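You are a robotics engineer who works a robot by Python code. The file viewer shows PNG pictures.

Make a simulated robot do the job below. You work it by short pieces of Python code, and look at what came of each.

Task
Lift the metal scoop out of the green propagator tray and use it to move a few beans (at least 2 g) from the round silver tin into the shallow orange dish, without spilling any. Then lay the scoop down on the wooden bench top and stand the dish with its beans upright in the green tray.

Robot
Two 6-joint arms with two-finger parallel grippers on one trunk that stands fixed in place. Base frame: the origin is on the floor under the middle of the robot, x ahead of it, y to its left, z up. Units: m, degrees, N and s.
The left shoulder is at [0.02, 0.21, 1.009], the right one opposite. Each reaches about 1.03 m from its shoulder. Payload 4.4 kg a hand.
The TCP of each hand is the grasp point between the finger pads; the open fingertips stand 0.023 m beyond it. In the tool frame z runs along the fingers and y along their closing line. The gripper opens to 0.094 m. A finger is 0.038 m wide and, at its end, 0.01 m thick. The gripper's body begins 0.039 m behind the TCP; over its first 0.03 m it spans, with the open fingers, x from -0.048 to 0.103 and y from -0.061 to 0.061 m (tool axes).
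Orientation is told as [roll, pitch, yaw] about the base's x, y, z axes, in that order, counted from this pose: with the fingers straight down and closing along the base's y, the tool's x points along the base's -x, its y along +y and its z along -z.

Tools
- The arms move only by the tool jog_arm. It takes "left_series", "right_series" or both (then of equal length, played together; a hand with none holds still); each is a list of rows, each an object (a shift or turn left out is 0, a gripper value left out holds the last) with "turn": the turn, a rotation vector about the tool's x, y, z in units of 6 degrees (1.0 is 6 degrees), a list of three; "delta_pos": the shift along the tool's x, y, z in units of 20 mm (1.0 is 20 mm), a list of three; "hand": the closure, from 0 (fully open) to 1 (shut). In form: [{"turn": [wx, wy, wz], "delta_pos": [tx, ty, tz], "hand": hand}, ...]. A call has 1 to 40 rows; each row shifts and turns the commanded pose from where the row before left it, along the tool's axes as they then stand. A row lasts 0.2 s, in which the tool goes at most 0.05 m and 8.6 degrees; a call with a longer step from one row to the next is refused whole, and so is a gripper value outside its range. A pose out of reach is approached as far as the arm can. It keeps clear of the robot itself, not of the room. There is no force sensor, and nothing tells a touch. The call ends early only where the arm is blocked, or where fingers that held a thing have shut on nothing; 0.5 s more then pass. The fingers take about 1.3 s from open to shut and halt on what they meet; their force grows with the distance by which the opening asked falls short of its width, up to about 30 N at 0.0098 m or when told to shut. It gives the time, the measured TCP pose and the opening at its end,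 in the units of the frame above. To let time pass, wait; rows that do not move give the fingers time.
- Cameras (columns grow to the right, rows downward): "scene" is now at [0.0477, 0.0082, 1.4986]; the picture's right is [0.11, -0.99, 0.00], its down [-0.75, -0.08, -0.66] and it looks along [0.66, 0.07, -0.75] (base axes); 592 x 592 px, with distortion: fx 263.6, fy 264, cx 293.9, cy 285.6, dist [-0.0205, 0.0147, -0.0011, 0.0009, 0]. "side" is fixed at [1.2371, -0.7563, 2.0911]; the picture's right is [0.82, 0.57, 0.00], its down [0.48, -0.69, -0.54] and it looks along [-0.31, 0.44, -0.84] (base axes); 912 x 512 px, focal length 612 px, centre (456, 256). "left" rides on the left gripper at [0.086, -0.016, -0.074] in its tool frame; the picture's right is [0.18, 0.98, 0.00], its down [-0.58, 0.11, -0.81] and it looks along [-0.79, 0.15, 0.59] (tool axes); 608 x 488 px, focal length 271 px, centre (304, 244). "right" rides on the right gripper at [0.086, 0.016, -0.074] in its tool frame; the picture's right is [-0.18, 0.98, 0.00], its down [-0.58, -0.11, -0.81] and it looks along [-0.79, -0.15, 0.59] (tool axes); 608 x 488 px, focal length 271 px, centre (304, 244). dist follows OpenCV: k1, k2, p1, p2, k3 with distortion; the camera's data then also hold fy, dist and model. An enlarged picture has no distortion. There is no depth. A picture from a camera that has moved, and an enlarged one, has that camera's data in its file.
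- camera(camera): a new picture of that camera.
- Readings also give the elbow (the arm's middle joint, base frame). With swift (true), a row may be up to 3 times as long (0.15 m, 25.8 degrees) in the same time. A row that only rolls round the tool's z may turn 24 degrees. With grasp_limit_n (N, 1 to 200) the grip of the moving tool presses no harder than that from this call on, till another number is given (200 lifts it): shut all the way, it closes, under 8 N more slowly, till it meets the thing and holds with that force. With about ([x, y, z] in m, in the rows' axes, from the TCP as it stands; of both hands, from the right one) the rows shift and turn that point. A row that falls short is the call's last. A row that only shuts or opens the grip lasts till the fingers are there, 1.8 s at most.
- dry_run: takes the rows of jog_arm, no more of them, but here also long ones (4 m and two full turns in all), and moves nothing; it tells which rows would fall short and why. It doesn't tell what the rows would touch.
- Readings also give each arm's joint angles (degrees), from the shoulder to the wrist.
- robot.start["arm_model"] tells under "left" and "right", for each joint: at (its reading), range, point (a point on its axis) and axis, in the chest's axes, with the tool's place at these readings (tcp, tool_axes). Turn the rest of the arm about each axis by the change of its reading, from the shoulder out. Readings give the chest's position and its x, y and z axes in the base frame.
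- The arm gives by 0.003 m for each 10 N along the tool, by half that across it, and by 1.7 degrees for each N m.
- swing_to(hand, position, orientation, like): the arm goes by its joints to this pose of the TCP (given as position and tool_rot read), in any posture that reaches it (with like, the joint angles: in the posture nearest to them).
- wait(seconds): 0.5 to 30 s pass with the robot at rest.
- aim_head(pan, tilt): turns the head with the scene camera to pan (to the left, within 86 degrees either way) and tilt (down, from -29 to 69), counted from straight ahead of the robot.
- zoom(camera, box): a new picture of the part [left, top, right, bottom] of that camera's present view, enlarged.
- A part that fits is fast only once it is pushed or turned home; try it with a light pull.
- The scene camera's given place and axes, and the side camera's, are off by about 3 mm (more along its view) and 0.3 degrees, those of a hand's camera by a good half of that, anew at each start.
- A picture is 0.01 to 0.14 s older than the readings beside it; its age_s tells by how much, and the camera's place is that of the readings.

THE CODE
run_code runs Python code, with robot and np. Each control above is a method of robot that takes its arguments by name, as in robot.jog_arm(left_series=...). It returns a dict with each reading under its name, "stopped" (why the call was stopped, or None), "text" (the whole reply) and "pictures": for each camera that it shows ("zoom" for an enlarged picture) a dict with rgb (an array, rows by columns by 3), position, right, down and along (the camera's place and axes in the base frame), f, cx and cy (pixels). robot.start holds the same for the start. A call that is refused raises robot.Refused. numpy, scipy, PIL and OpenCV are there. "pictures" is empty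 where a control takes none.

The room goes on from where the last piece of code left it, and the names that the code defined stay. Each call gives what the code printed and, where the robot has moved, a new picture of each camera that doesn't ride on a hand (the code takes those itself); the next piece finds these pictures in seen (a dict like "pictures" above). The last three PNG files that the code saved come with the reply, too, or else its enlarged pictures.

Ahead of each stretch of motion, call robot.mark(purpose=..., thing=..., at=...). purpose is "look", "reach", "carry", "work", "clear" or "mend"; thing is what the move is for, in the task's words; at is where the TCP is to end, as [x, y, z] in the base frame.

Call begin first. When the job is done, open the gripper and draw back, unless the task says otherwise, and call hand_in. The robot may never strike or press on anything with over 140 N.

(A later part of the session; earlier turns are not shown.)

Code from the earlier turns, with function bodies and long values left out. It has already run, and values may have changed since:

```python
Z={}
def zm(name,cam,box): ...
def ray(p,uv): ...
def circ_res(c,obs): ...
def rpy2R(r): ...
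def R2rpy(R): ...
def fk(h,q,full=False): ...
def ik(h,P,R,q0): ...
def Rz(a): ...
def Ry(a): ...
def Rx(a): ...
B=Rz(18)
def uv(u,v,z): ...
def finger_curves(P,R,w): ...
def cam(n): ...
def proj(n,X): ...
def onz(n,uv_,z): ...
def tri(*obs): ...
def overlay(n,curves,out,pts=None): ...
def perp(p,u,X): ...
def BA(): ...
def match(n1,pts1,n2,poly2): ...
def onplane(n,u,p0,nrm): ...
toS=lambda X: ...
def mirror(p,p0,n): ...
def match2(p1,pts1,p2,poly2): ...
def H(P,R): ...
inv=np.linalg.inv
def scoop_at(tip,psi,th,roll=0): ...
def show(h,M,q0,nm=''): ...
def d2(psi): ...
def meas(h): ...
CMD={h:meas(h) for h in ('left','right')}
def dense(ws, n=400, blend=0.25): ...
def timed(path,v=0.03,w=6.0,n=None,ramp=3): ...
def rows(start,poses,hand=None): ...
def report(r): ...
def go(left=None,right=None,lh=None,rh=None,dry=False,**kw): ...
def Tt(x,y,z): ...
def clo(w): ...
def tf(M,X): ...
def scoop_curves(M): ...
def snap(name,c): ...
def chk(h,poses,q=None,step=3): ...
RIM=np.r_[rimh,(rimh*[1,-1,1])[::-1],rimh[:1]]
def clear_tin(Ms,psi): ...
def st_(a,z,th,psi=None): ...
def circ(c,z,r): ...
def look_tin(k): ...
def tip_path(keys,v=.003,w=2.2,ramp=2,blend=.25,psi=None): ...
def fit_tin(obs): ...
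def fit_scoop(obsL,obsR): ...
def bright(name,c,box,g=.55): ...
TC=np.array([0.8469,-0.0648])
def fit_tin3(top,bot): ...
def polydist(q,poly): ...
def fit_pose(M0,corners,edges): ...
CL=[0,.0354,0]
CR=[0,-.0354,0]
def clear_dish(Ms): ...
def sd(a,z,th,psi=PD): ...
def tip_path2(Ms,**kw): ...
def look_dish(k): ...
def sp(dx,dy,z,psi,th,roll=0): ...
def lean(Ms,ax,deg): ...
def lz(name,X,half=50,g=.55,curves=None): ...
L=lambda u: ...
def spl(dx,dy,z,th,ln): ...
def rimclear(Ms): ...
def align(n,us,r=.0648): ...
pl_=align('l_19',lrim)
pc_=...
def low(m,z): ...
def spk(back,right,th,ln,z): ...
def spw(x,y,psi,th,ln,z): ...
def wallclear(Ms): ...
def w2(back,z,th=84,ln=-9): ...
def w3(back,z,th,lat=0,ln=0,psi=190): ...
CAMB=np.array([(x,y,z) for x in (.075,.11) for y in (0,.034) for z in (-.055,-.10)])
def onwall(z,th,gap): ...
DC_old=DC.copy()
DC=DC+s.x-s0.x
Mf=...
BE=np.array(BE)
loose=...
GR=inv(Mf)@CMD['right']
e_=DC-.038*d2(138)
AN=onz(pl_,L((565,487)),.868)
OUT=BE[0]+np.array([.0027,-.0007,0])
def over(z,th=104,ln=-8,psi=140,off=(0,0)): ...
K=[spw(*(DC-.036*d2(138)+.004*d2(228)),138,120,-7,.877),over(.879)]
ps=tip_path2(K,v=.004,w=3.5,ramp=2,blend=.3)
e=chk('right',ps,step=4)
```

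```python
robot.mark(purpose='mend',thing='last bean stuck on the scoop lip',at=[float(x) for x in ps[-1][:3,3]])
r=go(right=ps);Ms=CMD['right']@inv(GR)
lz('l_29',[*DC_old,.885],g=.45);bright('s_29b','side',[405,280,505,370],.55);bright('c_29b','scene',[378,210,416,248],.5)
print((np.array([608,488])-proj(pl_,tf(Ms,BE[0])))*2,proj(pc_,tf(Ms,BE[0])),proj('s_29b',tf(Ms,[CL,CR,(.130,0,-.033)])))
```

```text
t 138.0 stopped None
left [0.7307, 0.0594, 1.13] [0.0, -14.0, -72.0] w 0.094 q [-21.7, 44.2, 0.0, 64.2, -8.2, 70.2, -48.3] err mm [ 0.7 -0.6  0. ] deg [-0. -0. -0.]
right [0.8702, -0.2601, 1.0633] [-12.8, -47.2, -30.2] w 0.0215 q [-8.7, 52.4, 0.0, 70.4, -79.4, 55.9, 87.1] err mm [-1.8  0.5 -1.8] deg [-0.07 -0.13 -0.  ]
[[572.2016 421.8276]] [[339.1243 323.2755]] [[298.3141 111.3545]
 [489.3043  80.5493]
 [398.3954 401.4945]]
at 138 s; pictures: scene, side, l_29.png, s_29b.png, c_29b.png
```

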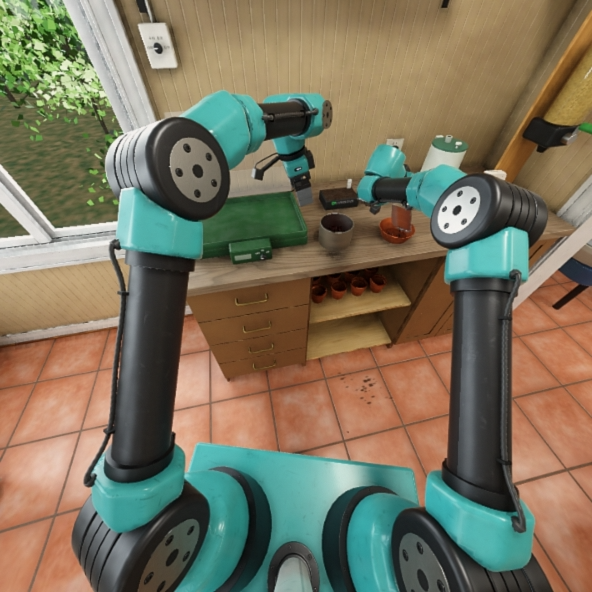

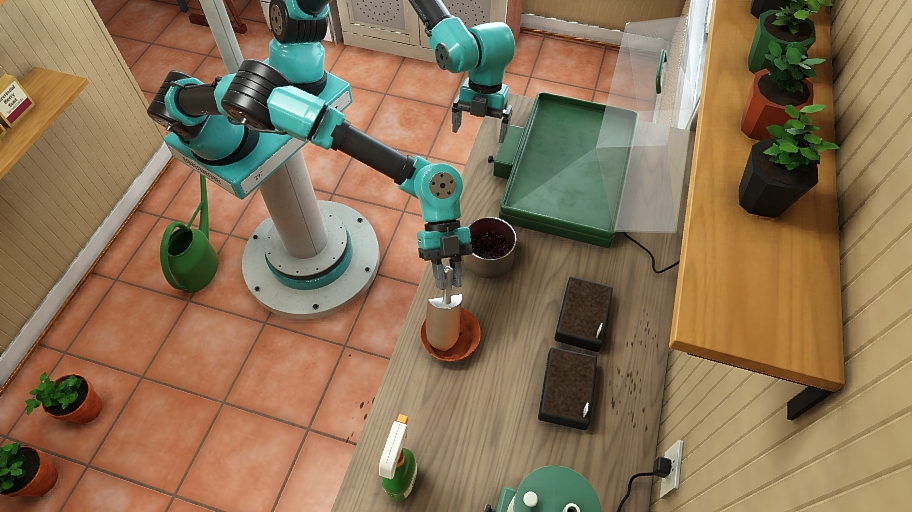

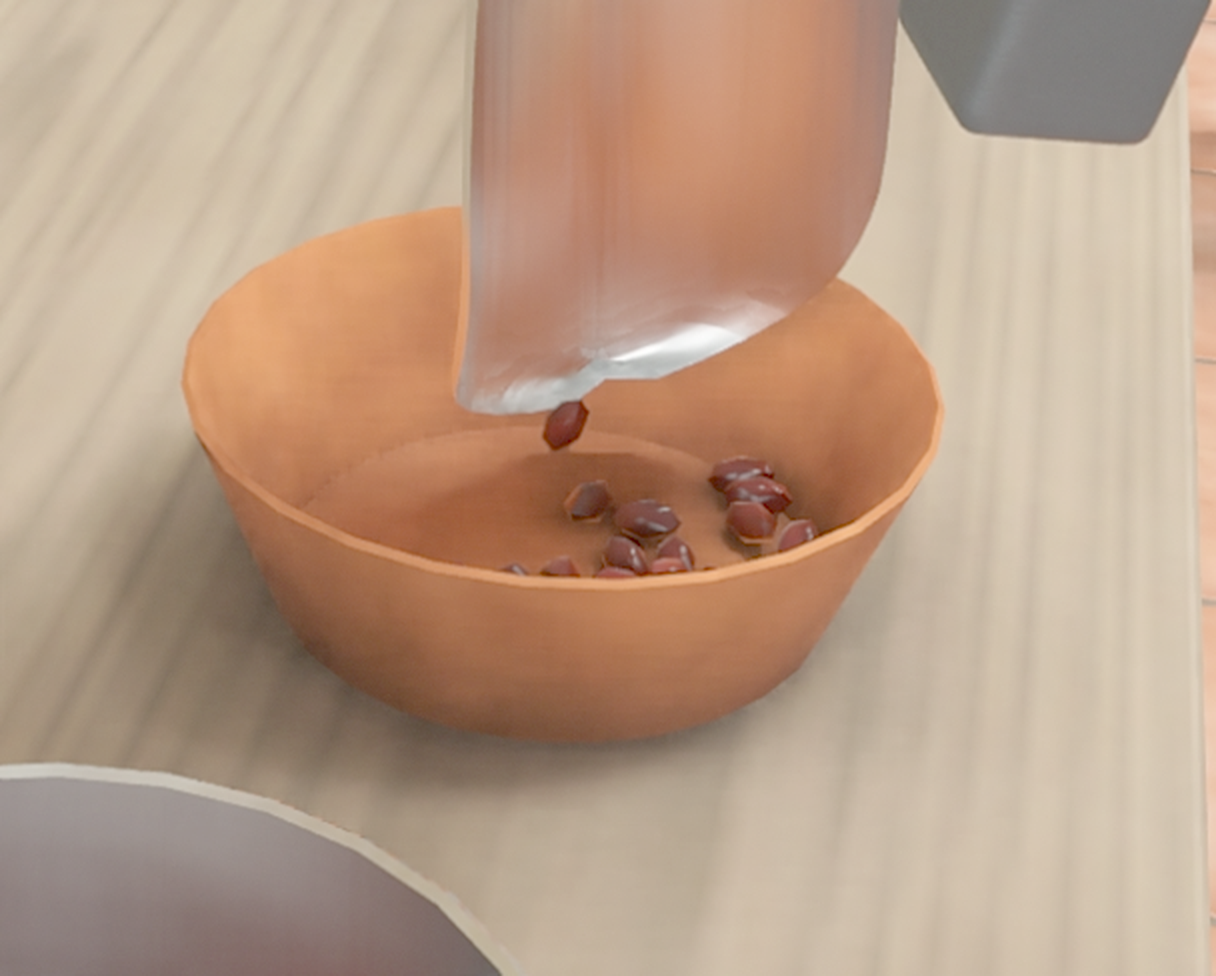

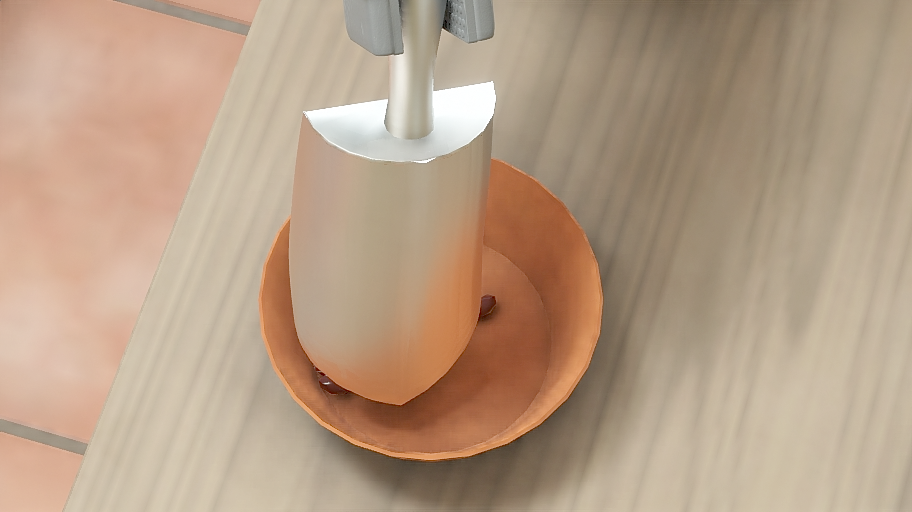

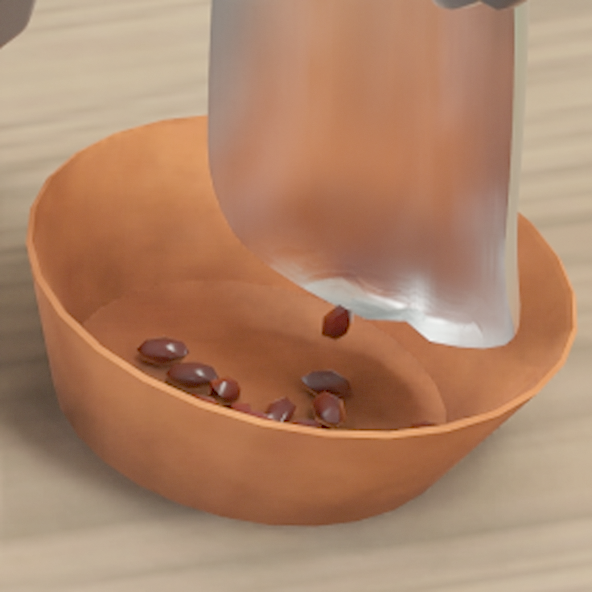

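```python
Rc,e1=tri((pl_,L((566,424))),(pc_,(336,322)));Re,e2=tri((pl_,L((554,449))),(pc_,(334,338)));An,e3=tri((pl_,L((588,499))),(pc_,(326,383)))
Ro=Rc+(Re-Rc)/np.linalg.norm(Re-Rc)*.0027;print(Rc,Re,Ro,An,e1,e2,e3)
d=An-Ro;c=CMD['right']
A1=Tt(d[0],d[1],-.0015)@c;A2=Tt(d[0],d[1],-.0135)@c
print(wallclear(A2@inv(GR)),tf(A2@inv(GR),RIM)[:,2].min())
ps=timed(dense([c,A1]),v=.003,ramp=1)+timed(dense([A1,A2]),v=.0018,ramp=1)
assert wallclear(A2@inv(GR))>0.0005
robot.mark(purpose='mend',thing='last bean stuck on the scoop lip',at=[float(x) for x in ps[-1][:3,3]])
r=go(right=ps);Ms=CMD['right']@inv(GR)
lz('l_30',[*DC_old,.885],g=.45);bright('c_30b','scene',[378,210,416,248],.5)
```

```text
[ 0.906  -0.3082  0.8813] [ 0.9091 -0.3103  0.8742] [ 0.907  -0.3089  0.8789] [ 0.9013 -0.3095  0.8665] [0.0, 0.0] [0.0001, 0.0001] [0.0002, 0.0002]
0.0016459777352692065 0.8680024307382235
t 140.5 stopped None
left [0.7307, 0.0594, 1.13] [0.0, -14.0, -72.0] w 0.094 q [-21.7, 44.2, 0.0, 64.2, -8.2, 70.2, -48.3] err mm [ 0.7 -0.6  0. ] deg [-0. -0. -0.]
right [0.8653, -0.2606, 1.0508] [-13.0, -47.4, -30.2] w 0.0215 q [-8.2, 52.1, 0.0, 72.9, -81.2, 55.1, 89.7] err mm [-1.   0.6 -0.8] deg [ 0.13 -0.33  0.04]
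at 142 s; pictures: scene, side, l_30.png, c_30b.png
```

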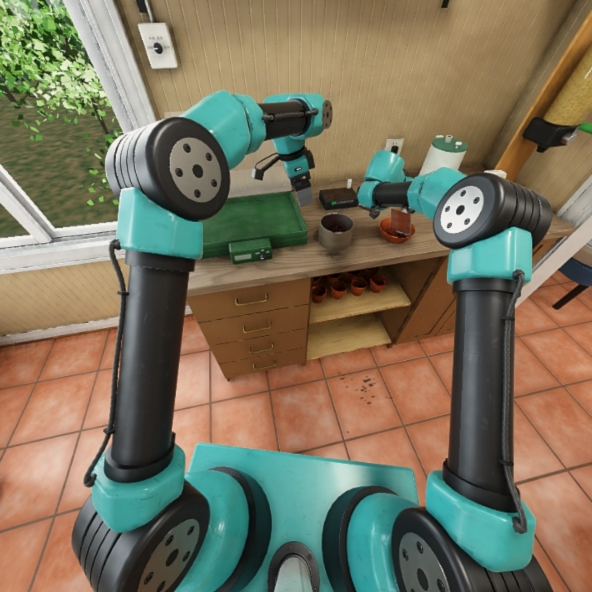

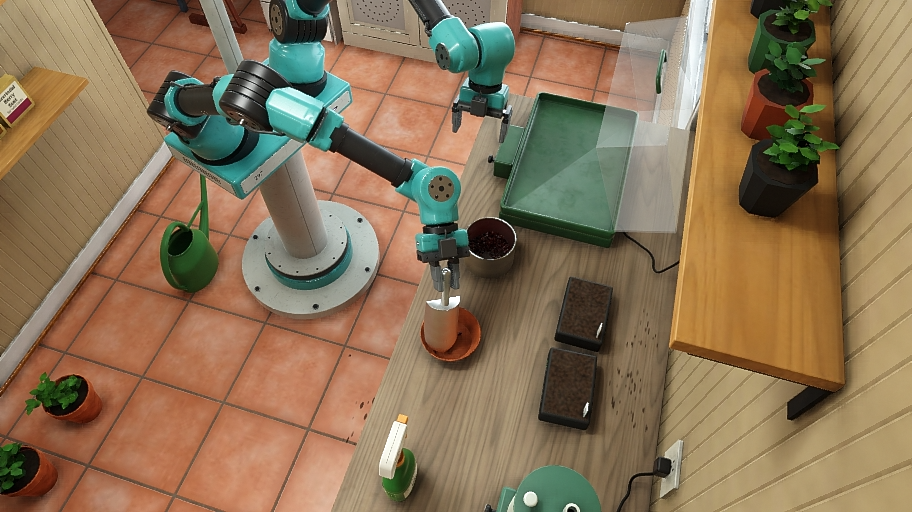

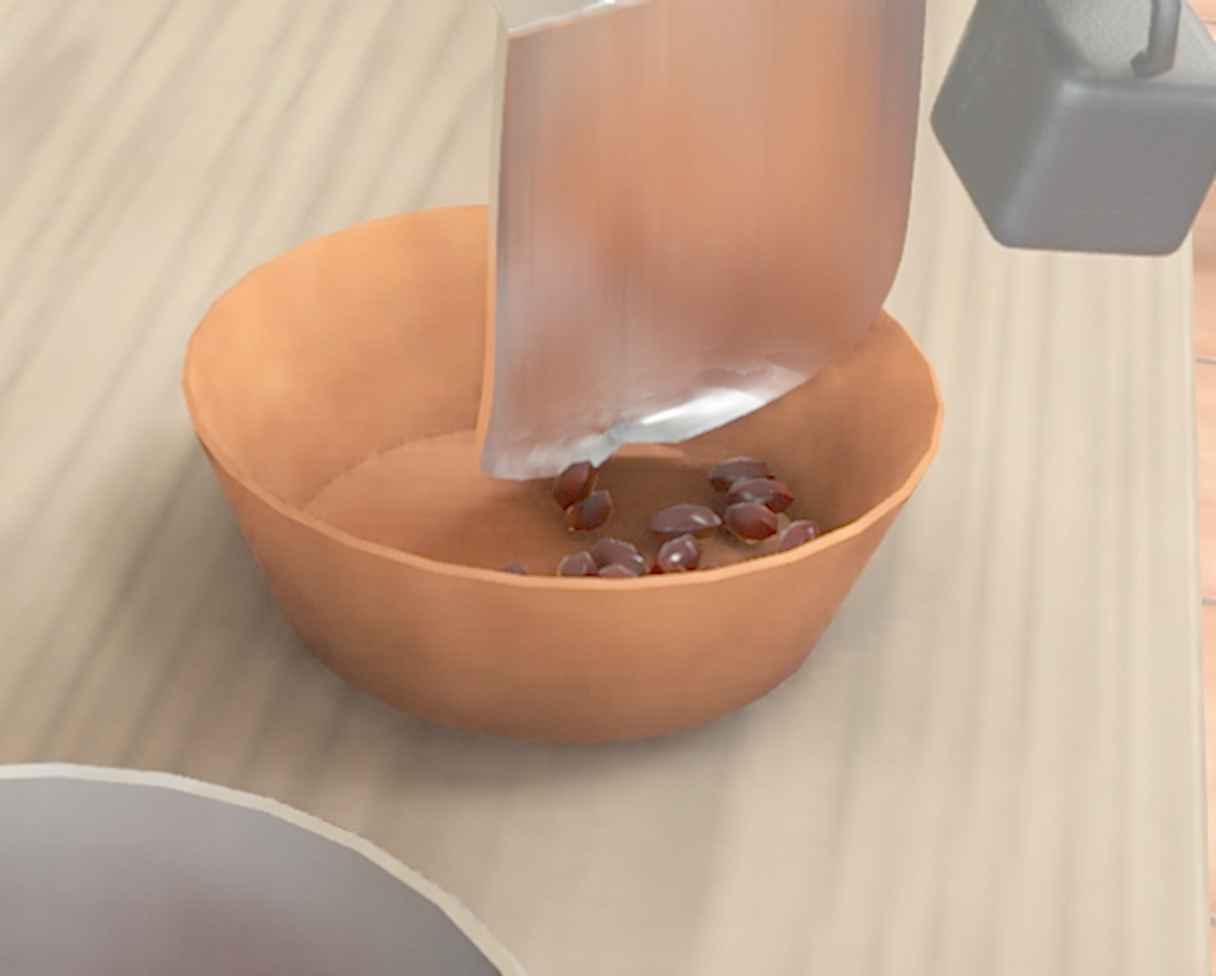

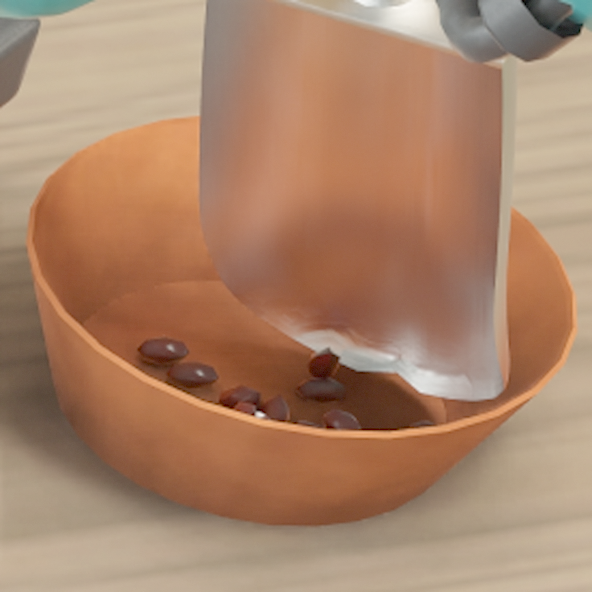

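```python
Rc,e1=tri((pl_,L((575,485))),(pc_,(324,364)));An,e3=tri((pl_,L((590,511))),(pc_,(322,390)));print(Rc,An,e1,e3)
c=CMD['right'];d=(An-Rc)[:2];d=d/max(1,np.linalg.norm(d)/.003)
A2=Tt(d[0],d[1],-.004)@c;print(wallclear(A2@inv(GR)),tf(A2@inv(GR),RIM)[:,2].min())
ps=timed(dense([c,A2]),v=.0013,ramp=1)
robot.mark(purpose='mend',thing='last bean stuck on the scoop lip',at=[float(x) for x in ps[-1][:3,3]])
r=go(right=ps);Ms=CMD['right']@inv(GR)
lz('l_31',[*DC_old,.885],g=.45);bright('c_31b','scene',[378,210,416,248],.5)
```

```text
[ 0.9035 -0.3081  0.8699] [ 0.9005 -0.3088  0.8647] [0.0003, 0.0003] [0.0001, 0.0001]
-0.002532194141239806 0.8640024307382236
t 143.5 stopped None
left [0.7307, 0.0594, 1.13] [0.0, -14.0, -72.0] w 0.094 q [-21.7, 44.2, 0.0, 64.2, -8.2, 70.2, -48.3] err mm [ 0.7 -0.6  0. ] deg [-0. -0. -0.]
right [0.8632, -0.2608, 1.0485] [-12.3, -47.3, -30.1] w 0.0214 q [-8.1, 51.7, 0.0, 74.1, -81.8, 54.3, 90.7] err mm [-0.2  1.1  0.9] deg [-0.64 -0.24 -0.05]
at 145 s; pictures: scene, side, l_31.png, c_31b.png
```

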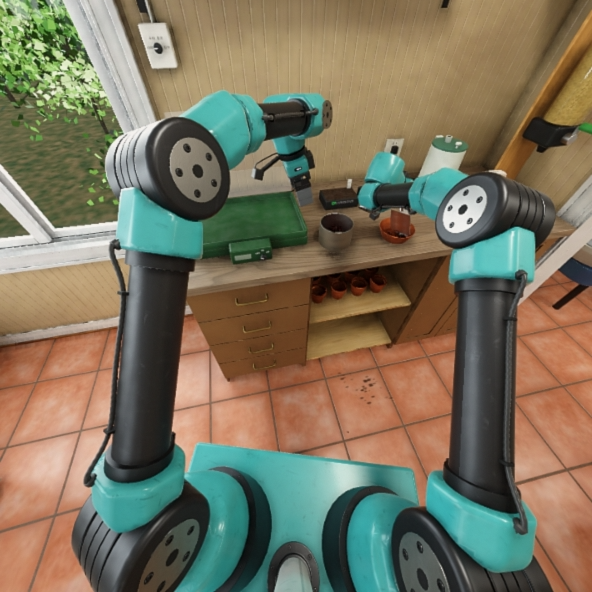

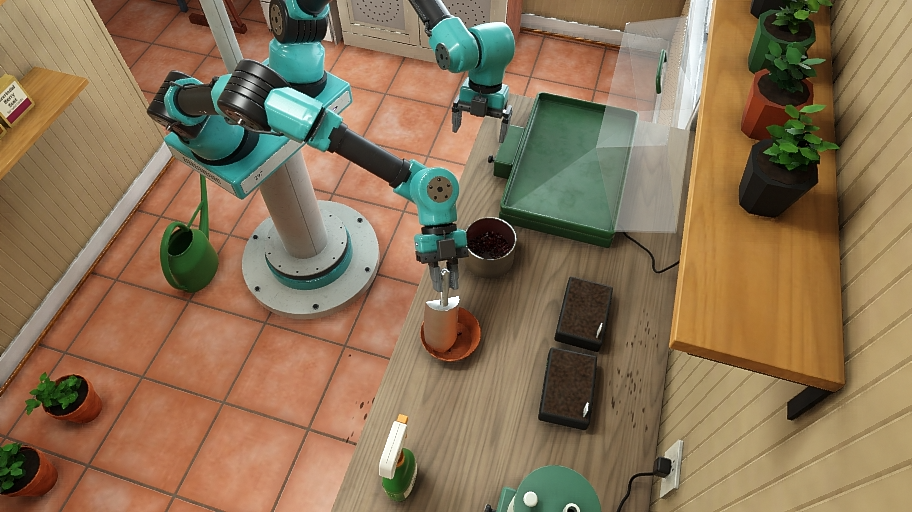

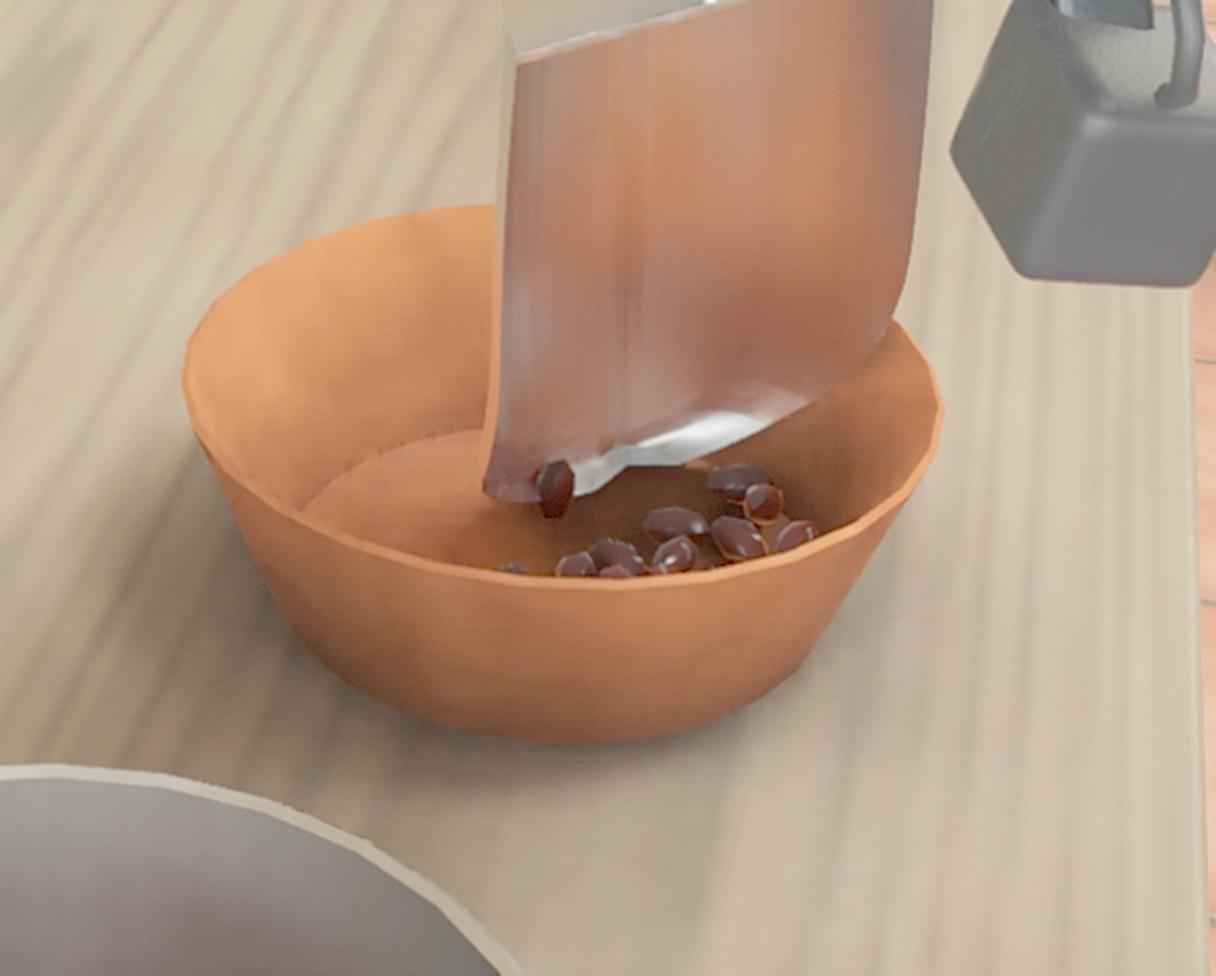

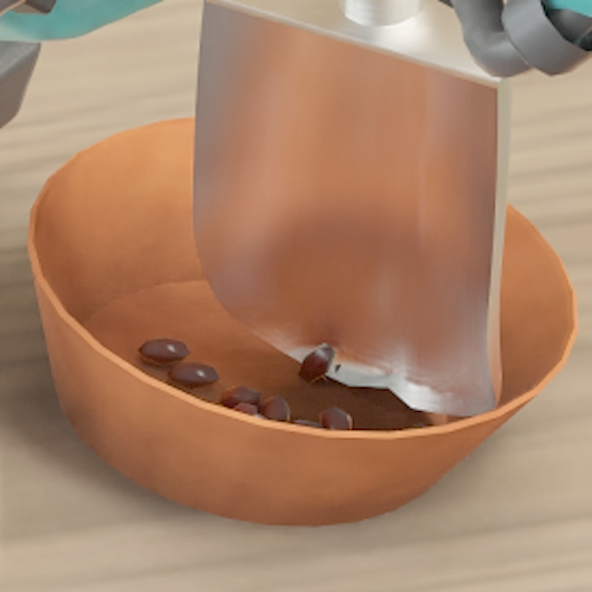

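```python
c=CMD['right']@inv(GR)
K=[Tt(.002,.001,.006)@c,lean(scoop_at([.912,-.312,.897],142,122),np.r_[d2(142),0],2)]
ps=tip_path2(K,v=.003,w=3,ramp=2,blend=.3)
print(len(ps),[round(wallclear(m@inv(GR))*1000) for m in ps]);e=chk('right',ps,step=4);assert e<1e-3
robot.mark(purpose='mend',thing='last bean stuck on the scoop lip',at=[float(x) for x in ps[-1][:3,3]])
r=go(right=ps);Ms=CMD['right']@inv(GR)
lz('l_32',[*DC_old,.885],g=.45);bright('s_32b','side',[405,280,505,370],.55);bright('c_32b','scene',[378,210,416,248],.5)
```

```text
15 [-2, 0, 2, 4, 6, 9, 11, 12, 14, 17, 18, 21, 23, 26, 26]
0 [ 0.864 -0.262  1.048] [ -8.  52.   0.  73. -81.  55.  90.] 0.0
4 [ 0.857 -0.256  1.055] [ -8.  51.   0.  77. -86.  54.  96.] 0.0
8 [ 0.841 -0.245  1.055] [  -8.   48.    0.   86. -100.   54.  109.] 0.0
12 [ 0.825 -0.235  1.053] [  -7.   46.    0.   92. -112.   56.  122.] 0.0
14 [ 0.822 -0.232  1.052] [  -7.   46.    0.   93. -115.   57.  124.] 0.0
max joint step 3.6068220429126825
t 148.2 stopped None
left [0.7307, 0.0594, 1.13] [0.0, -14.0, -72.0] w 0.094 q [-21.7, 44.2, 0.0, 64.2, -8.2, 70.2, -48.3] err mm [ 0.7 -0.6  0. ] deg [-0. -0. -0.]
right [0.8212, -0.2321, 1.0512] [-6.4, -65.6, -31.9] w 0.0214 q [-7.1, 45.9, 0.0, 93.8, -114.6, 57.0, 124.6] err mm [-0.4  0.2 -0.9] deg [-0.25  0.09  0.02]
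at 148 s; pictures: scene, side, l_32.png, s_32b.png, c_32b.png
```

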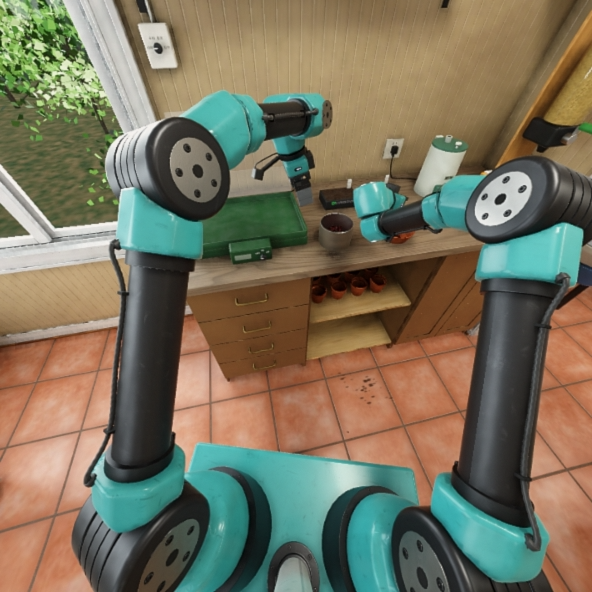

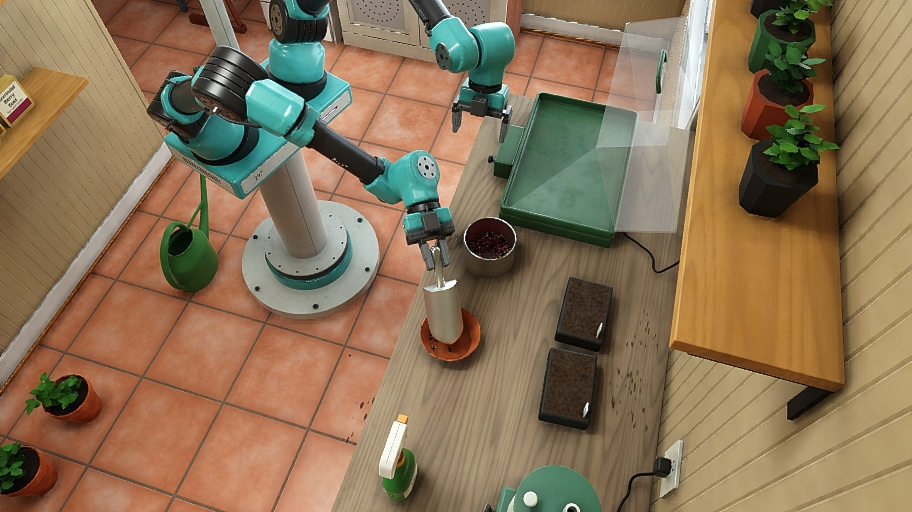

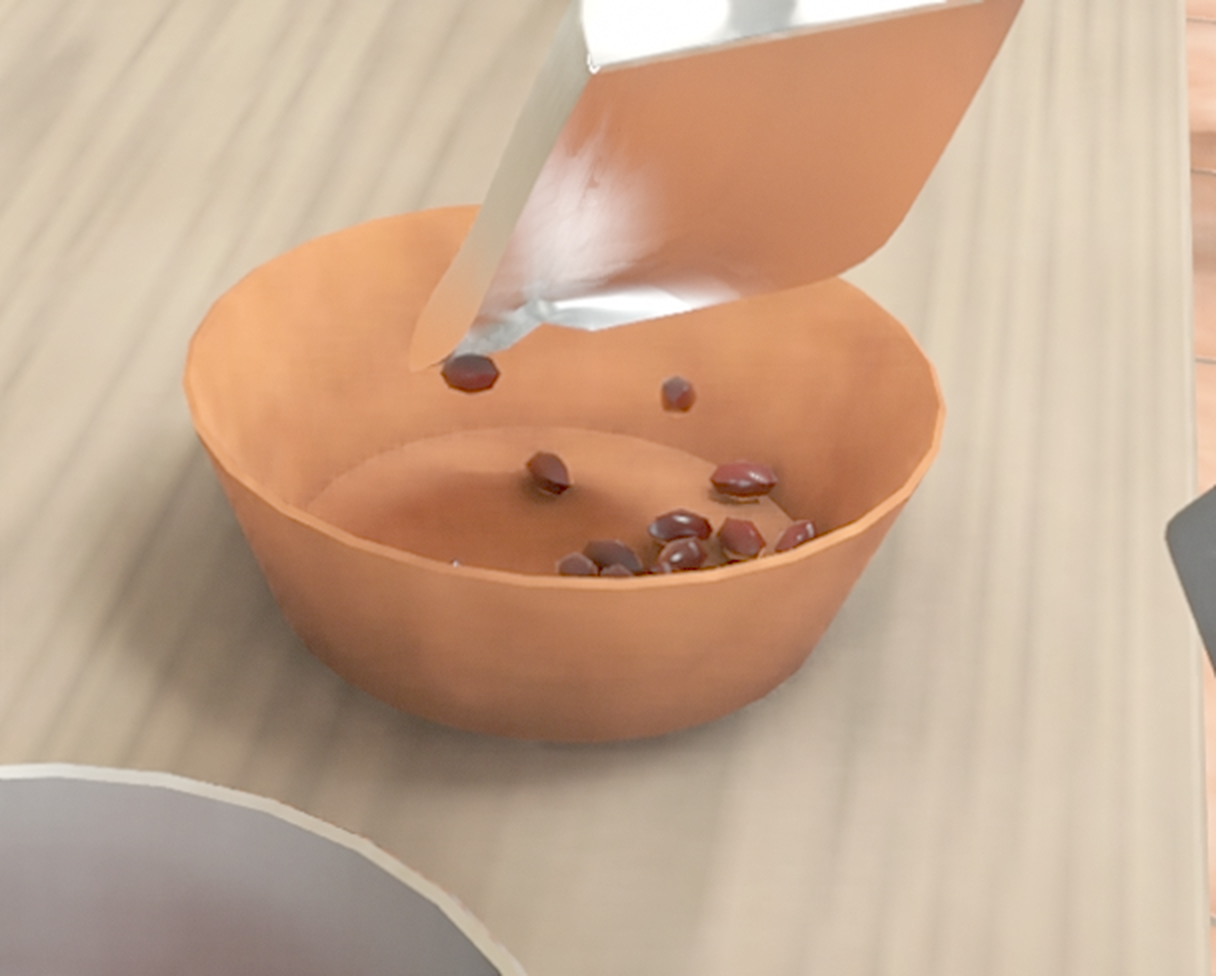

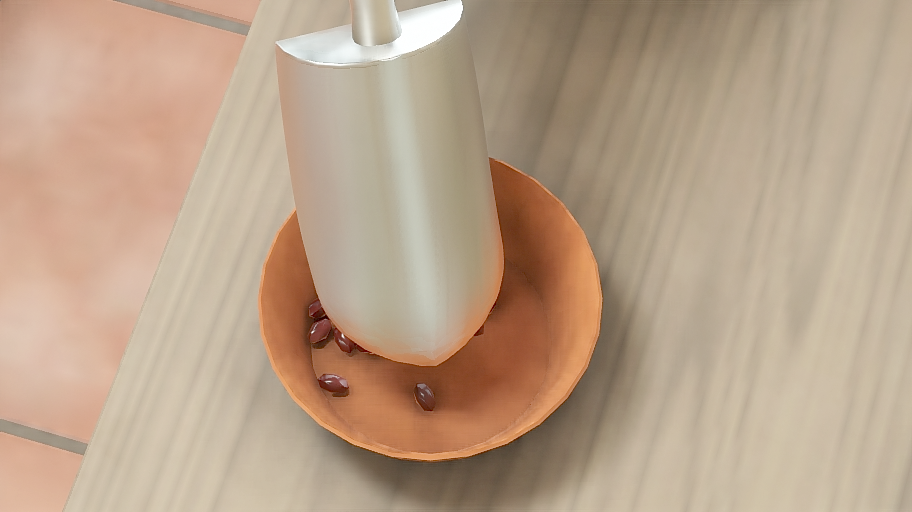

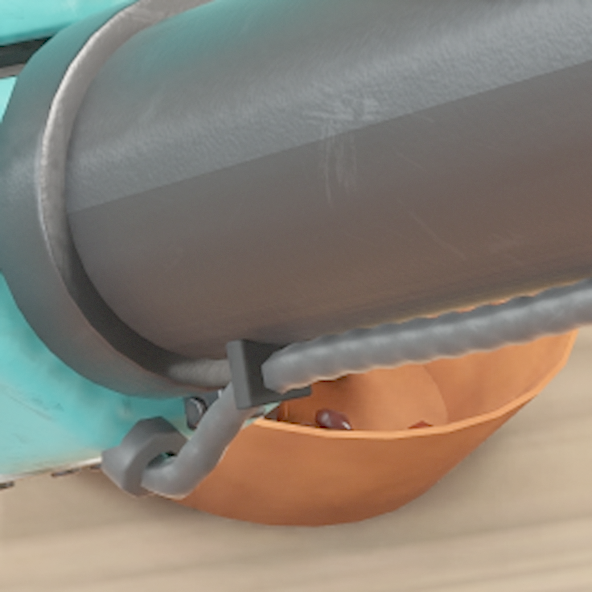

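```python
OV=w3(.022,.910,150,psi=150)
ps=tip_path2([OV],v=.005,w=5,ramp=2)
o=ps[-1];sh=[Tt(0,0,.02)@o,o,Tt(0,0,.02)@o,o]
print(len(ps),[round(rimclear(m@inv(GR))*1000) for m in ps],(tf(o,CAMB)@B)[:,0].max(),tf(o,CAMB)[:,2].min());e=chk('right',ps,step=4);assert e<1e-3
robot.mark(purpose='mend',thing='tip the last beans off the scoop into the dish',at=[float(x) for x in o[:3,3]])
r=go(right=ps+sh);Ms=CMD['right']@inv(GR)
lz('l_33',[*DC_old,.885],g=.45);bright('s_33b','side',[405,280,505,370],.55)
```

```text
8 [23, 23, 23, 22, 21, 19, 17, 16] 0.6538367399523749 0.8738000619204747
0 [ 0.819 -0.231  1.05 ] [  -7.   46.    0.   95. -117.   58.  126.] 0.0
4 [ 0.78  -0.216  1.014] [  -3.   48.    0.  105. -142.   74.  146.] 0.0
7 [ 0.764 -0.213  0.991] [  -1.   51.    0.  108. -152.   85.  152.] 0.0
max joint step 7.20085466988823
t 151.3 stopped None
left [0.7306, 0.0594, 1.13] [0.0, -14.0, -72.0] w 0.094 q [-21.7, 44.2, 0.0, 64.2, -8.2, 70.2, -48.3] err mm [ 0.6 -0.6  0. ] deg [-0. -0. -0.]
right [0.7626, -0.2107, 0.9907] [-173.2, -85.9, 143.2] w 0.0215 q [-0.7, 51.2, 0.0, 108.0, -152.7, 85.2, 152.1] err mm [-1.5  1.8  0.1] deg [-0.28 -0.24  0.22]
at 153 s; pictures: scene, side, l_33.png, s_33b.png
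```

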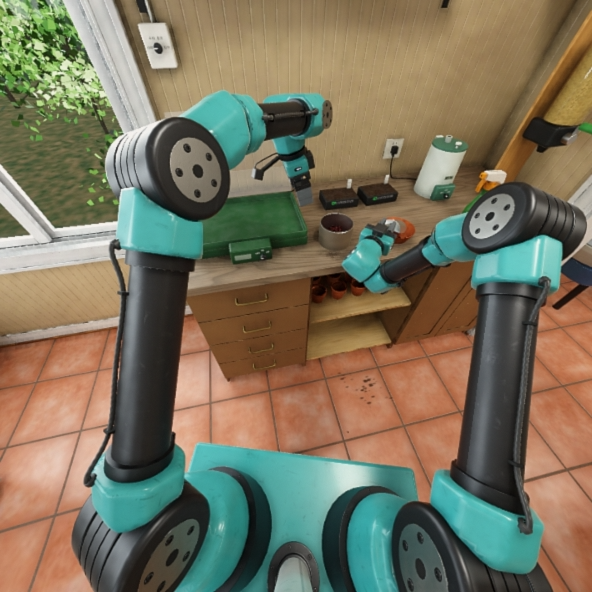

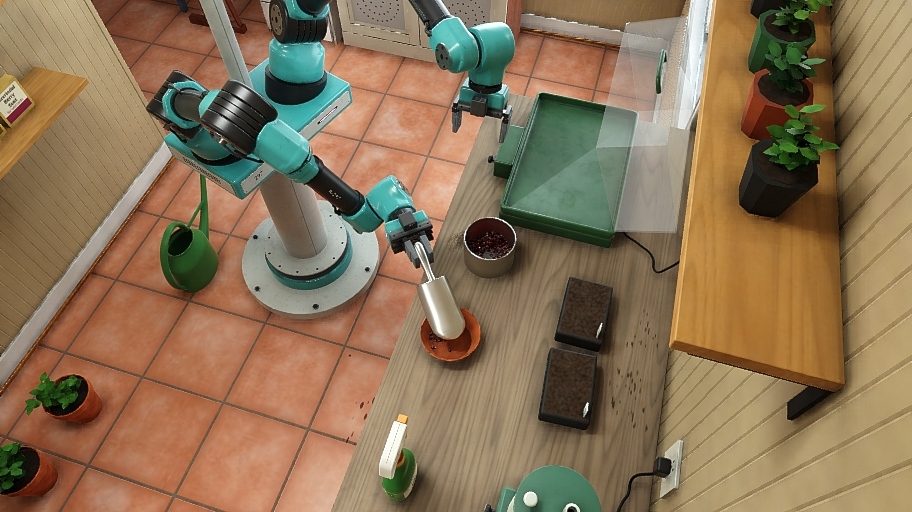

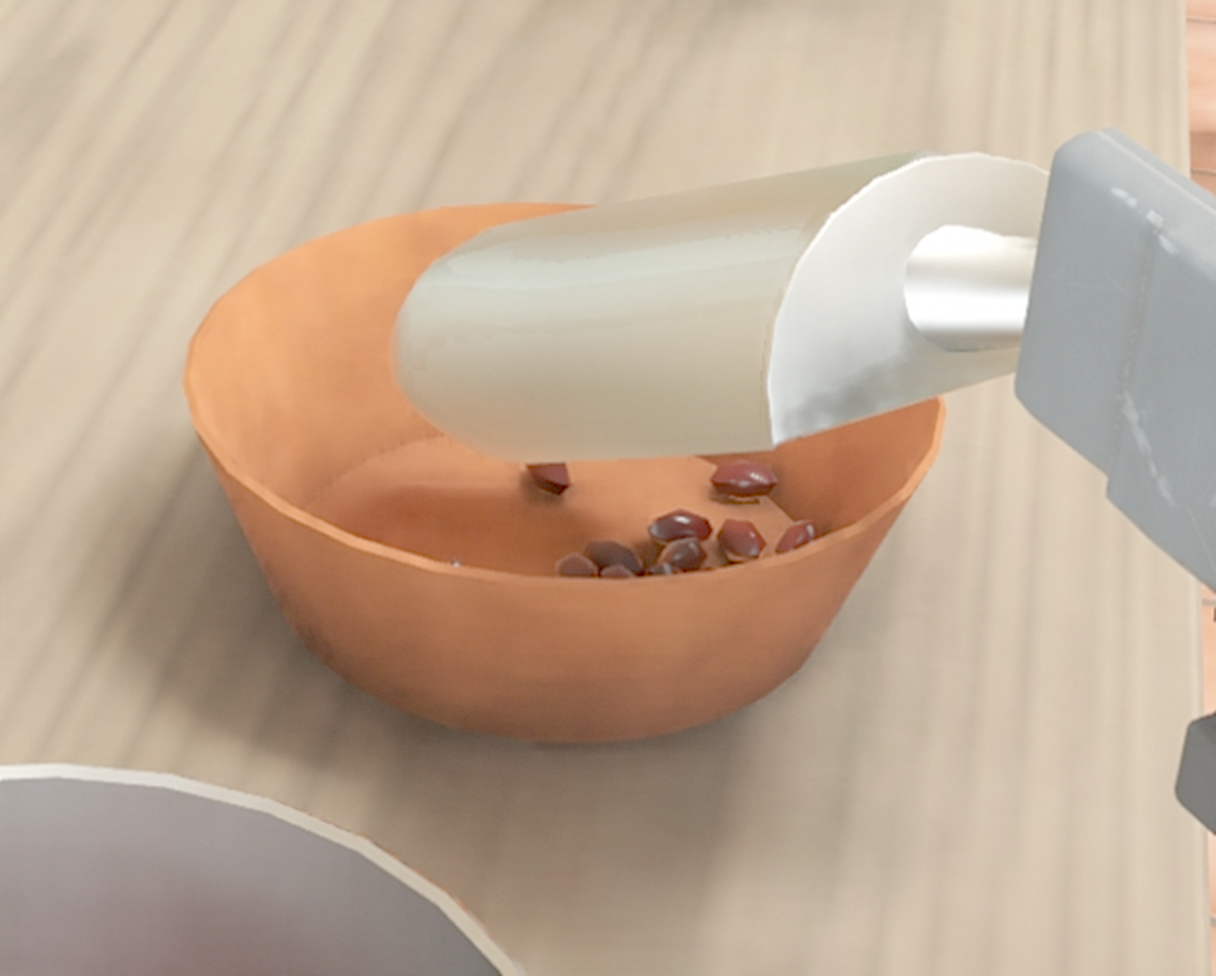

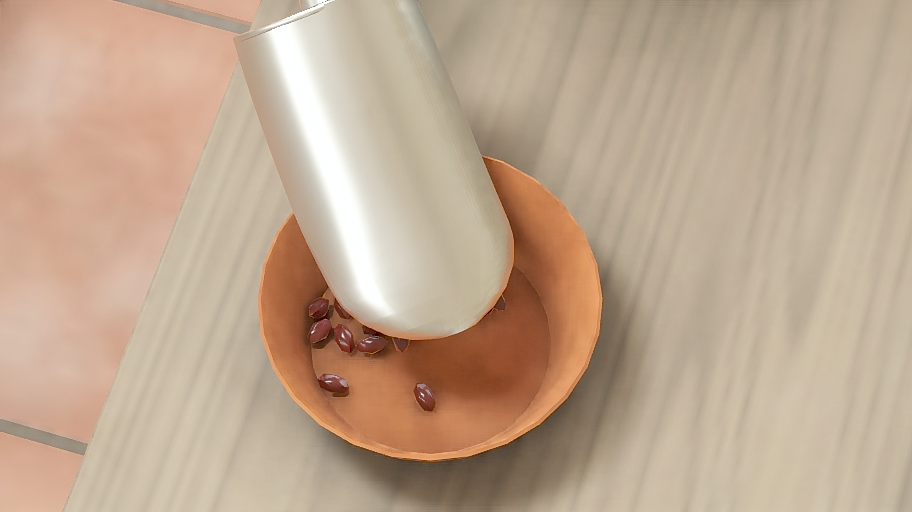

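```python
WP=lean(scoop_at([.905,-.303,.905],112,74),np.r_[d2(112),0],-15)
K=[lean(scoop_at([.912,-.305,.908],130,110),np.r_[d2(130),0],-8),WP]
ps=tip_path2(K,v=.006,w=6,ramp=2,blend=.3)
print(len(ps),[round(rimclear(m@inv(GR))*1000) for m in ps]);e=chk('right',ps,step=4);assert e<1e-3
show('right',WP@Tt(-.03,0,0)@GR,[0,50,0,60,-36,46,80])
robot.mark(purpose='mend',thing='last beans stuck on the scoop lip',at=[float(x) for x in ps[-1][:3,3]])
r=go(right=ps);Ms=CMD['right']@inv(GR)
lz('l_34',[*DC_old,.885],g=.6);bright('s_34b','side',[380,280,505,370],.7);bright('c_34b','scene',[375,192,435,252],.7)
```

```text
16 [17, 20, 23, 26, 28, 30, 31, 32, 33, 33, 33, 33, 32, 32, 32, 32]
0 [ 0.766 -0.213  0.995] [  -1.   51.    0.  107. -151.   83.  152.] 0.0
4 [ 0.8   -0.225  1.047] [  -7.   45.    0.   99. -125.   64.  142.] 0.0
8 [ 0.839 -0.262  1.085] [ -8.  46.   0.  82. -88.  53. 117.] 0.0
12 [ 0.865 -0.322  1.097] [ -6.  51.   0.  57. -50.  57.  89.] 0.0
15 [ 0.873 -0.354  1.092] [ -3.  57.   0.  37. -34.  68.  77.] 0.0
max joint step 9.893749516881357
 right [ 0.8694 -0.364   1.12  ] [ 15. -17. -72.] [ -3.  58.   0.  31. -33.  73.  74.] 0.0 elb [ 0.44 -0.26  1.22] wr [ 0.81 -0.33  1.28]
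t 156.3 stopped None
left [0.7307, 0.0594, 1.13] [0.0, -14.0, -72.0] w 0.094 q [-21.7, 44.2, 0.0, 64.2, -8.2, 70.2, -48.3] err mm [ 0.7 -0.6  0. ] deg [-0. -0. -0.]
right [0.8714, -0.3514, 1.092] [15.6, -17.3, -71.8] w 0.0215 q [-3.0, 56.3, 0.0, 39.4, -33.7, 66.6, 77.5] err mm [-1.8  2.1 -0.1] deg [-0.43  0.16 -0.2 ]
at 158 s; pictures: scene, side, l_34.png, s_34b.png, c_34b.png
```

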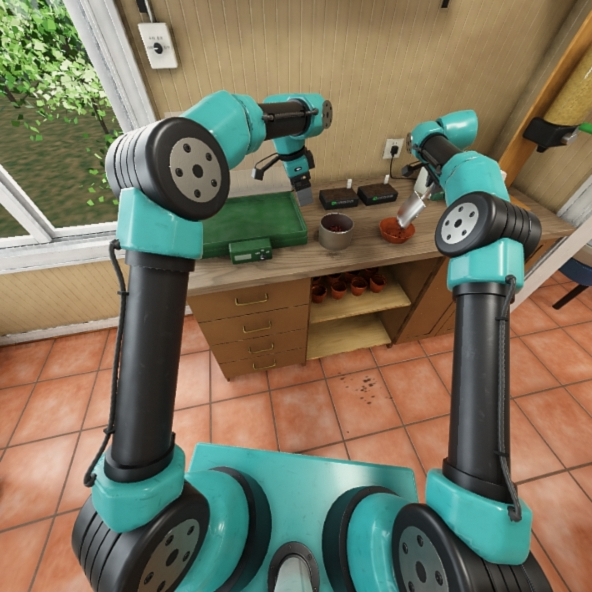

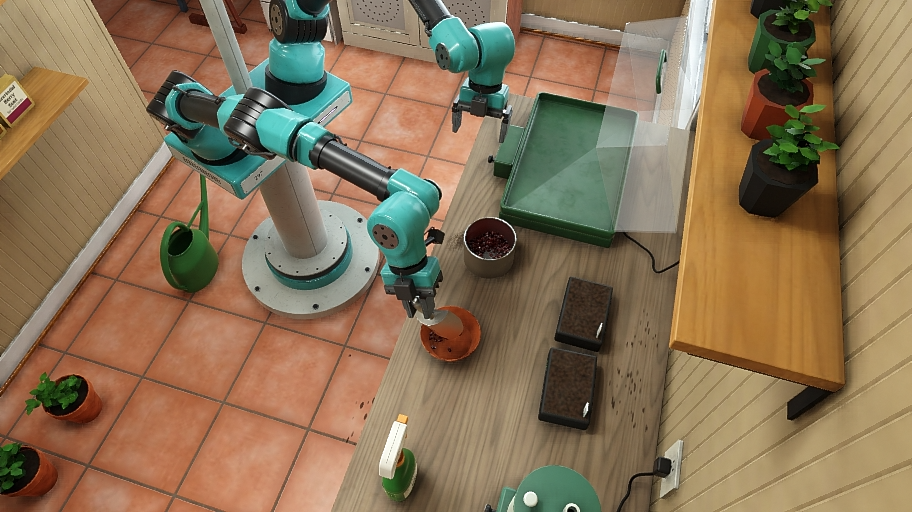

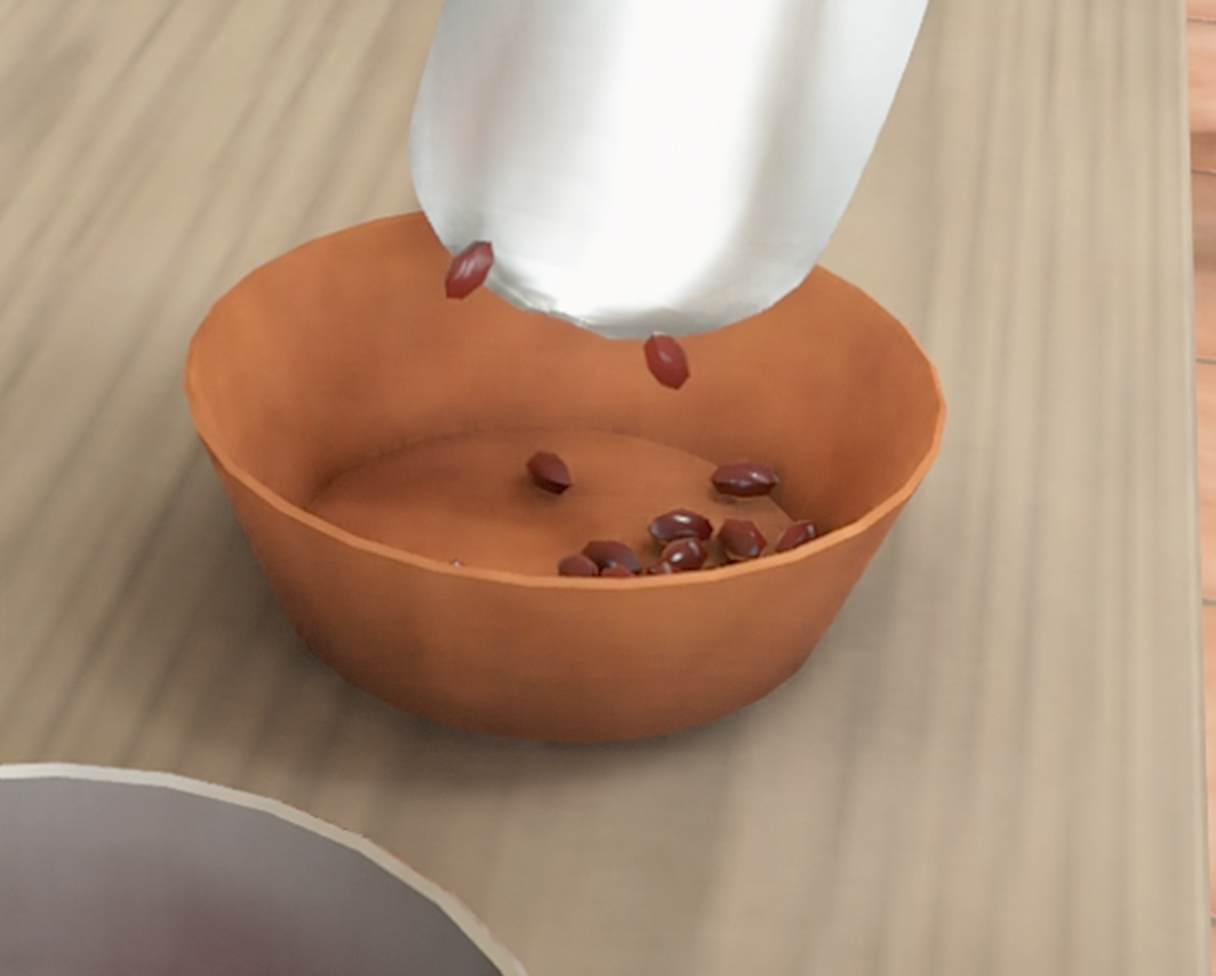

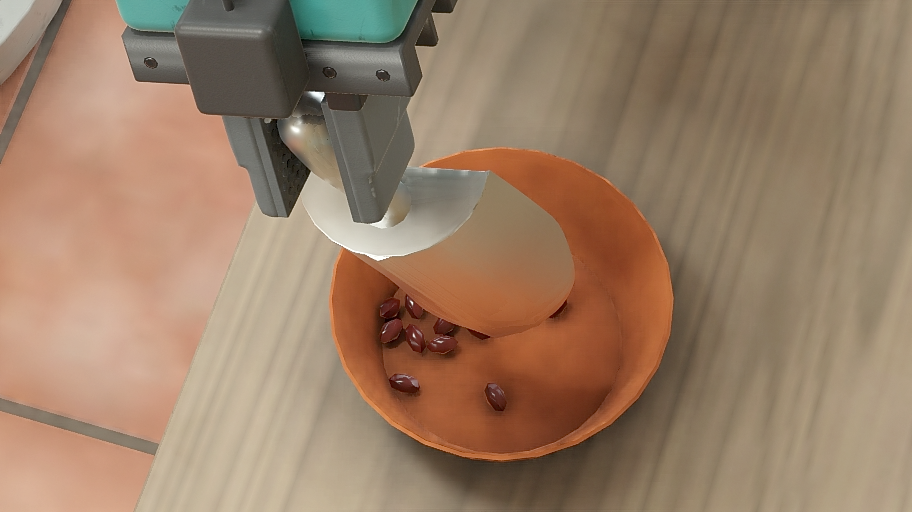

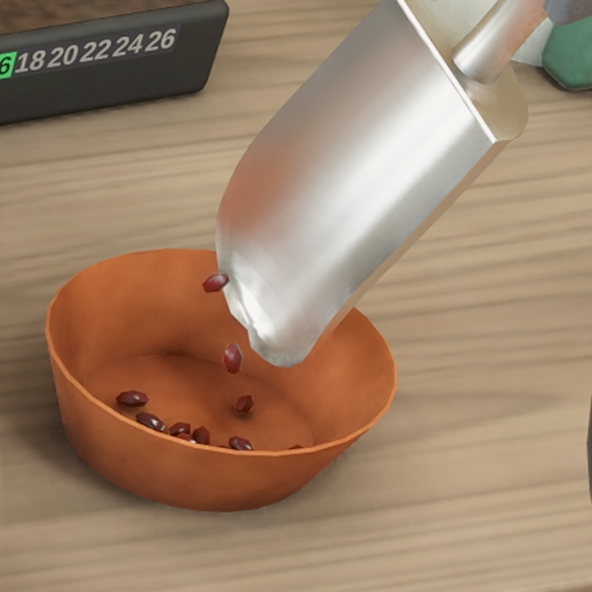

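```python
Z['x_34']=dict(pl_);Z['x_34']['rgb']=Z['l_34']['rgb']
Mf=fit_pose(Ms,[('s_34b',CR,(488,171)),('c_34b',CL,(496,141))],
 [('x_34',[L(u) for u in [(443,0),(415,100),(410,160),(425,215),(520,305),(620,337),(700,334),(765,311),(805,280),(850,190),(900,70),(927,0)]]),
  ('c_34b',[(385,0),(320,68),(255,140),(222,200),(217,245),(270,362),(295,363),(320,335),(360,285),(430,212)]),('s_34b',[(520,192),(550,216)])])
BE=[]
for a,b in [((469,269),(215,283)),((667,361),(233,358))]:
    X,e=tri((pl_,L(a)),('c_34b',b));BE.append(tf(inv(Mf),X)[0]);print(X,BE[-1],e)
BE=np.array(BE);GR=inv(Mf)@CMD['right'];print(GR)
def lhand(tipc,head,pitch,roll):
    # fingertip centre, heading, pitch down, roll (0: camera on top)
    R=Rz(head)@Ry(pitch)@Rx(roll)@np.array([[0,0,1.],[0,-1,0],[1,0,0]]);return H(np.array(tipc)-R[:,2]*.023,R)
for head in (-45,-55,-60):
  for pitch in (10,20):
    for roll in (0,15,-90,90):
        m=lhand([.895,-.30,.935],head,pitch,roll);best=None
        for q0 in ([-25,70,0,35,-60,30,-120],[-25,70,0,35,60,30,120],[-25,70,0,35,0,30,0],[-25,70,0,35,90,30,-170]):
            q,e=ik('left',m[:3,3],m[:3,:3],q0)
            if e<1e-3 and q[5]>0: best=q
        print(head,pitch,roll,None if best is None else best.round(0))
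```

```text
d [ 0.1209 -0.8097 -0.0872] [0.025  0.0456 0.1752] 0.0007880034245342116
[ 0.9165 -0.2886  0.9177] [ 0.1255 -0.0183 -0.0164] [0.0002, 0.0002]
[ 0.8803 -0.292   0.9096] [ 0.1273  0.0173 -0.0061] [0.0, 0.0]
[[ 0.5561  0.0077  0.8311 -0.0645]
 [ 0.011  -0.9999  0.0019 -0.0007]
 [ 0.831   0.0081 -0.5562 -0.0078]
 [ 0.      0.      0.      1.    ]]
-45 10 0 [-26.  86.   0.  24.  72.  14.  87.]
-45 10 15 [-26.  86.   0.  24.  72.  14.  72.]
-45 10 -90 None
-45 10 90 [-26.  86.   0.  24.  72.  14.  -3.]
-45 20 0 [-30.  87.   0.  24.  27.  14. 133.]
-45 20 15 [-30.  87.   0.  24.  27.  14. 118.]
-45 20 -90 [ -30.   87.    0.   24.   27.   14. -137.]
-45 20 90 [-30.  87.   0.  24.  27.  14.  43.]
-55 10 0 [-25.  92.   0.  10.  57.  28. 101.]
-55 10 15 [-25.  92.   0.  10.  57.  28.  86.]
-55 10 -90 [ -25.   92.    0.   10.   57.   28. -169.]
-55 10 90 [-25.  92.   0.  10.  57.  28.  11.]
-55 20 0 None
-55 20 15 None
-55 20 -90 None
-55 20 90 None
-60 10 0 None
-60 10 15 None
-60 10 -90 None
-60 10 90 None
-60 20 0 None
-60 20 15 None
-60 20 -90 None
-60 20 90 None
at 158 s; pictures: none, as the robot has not moved
```

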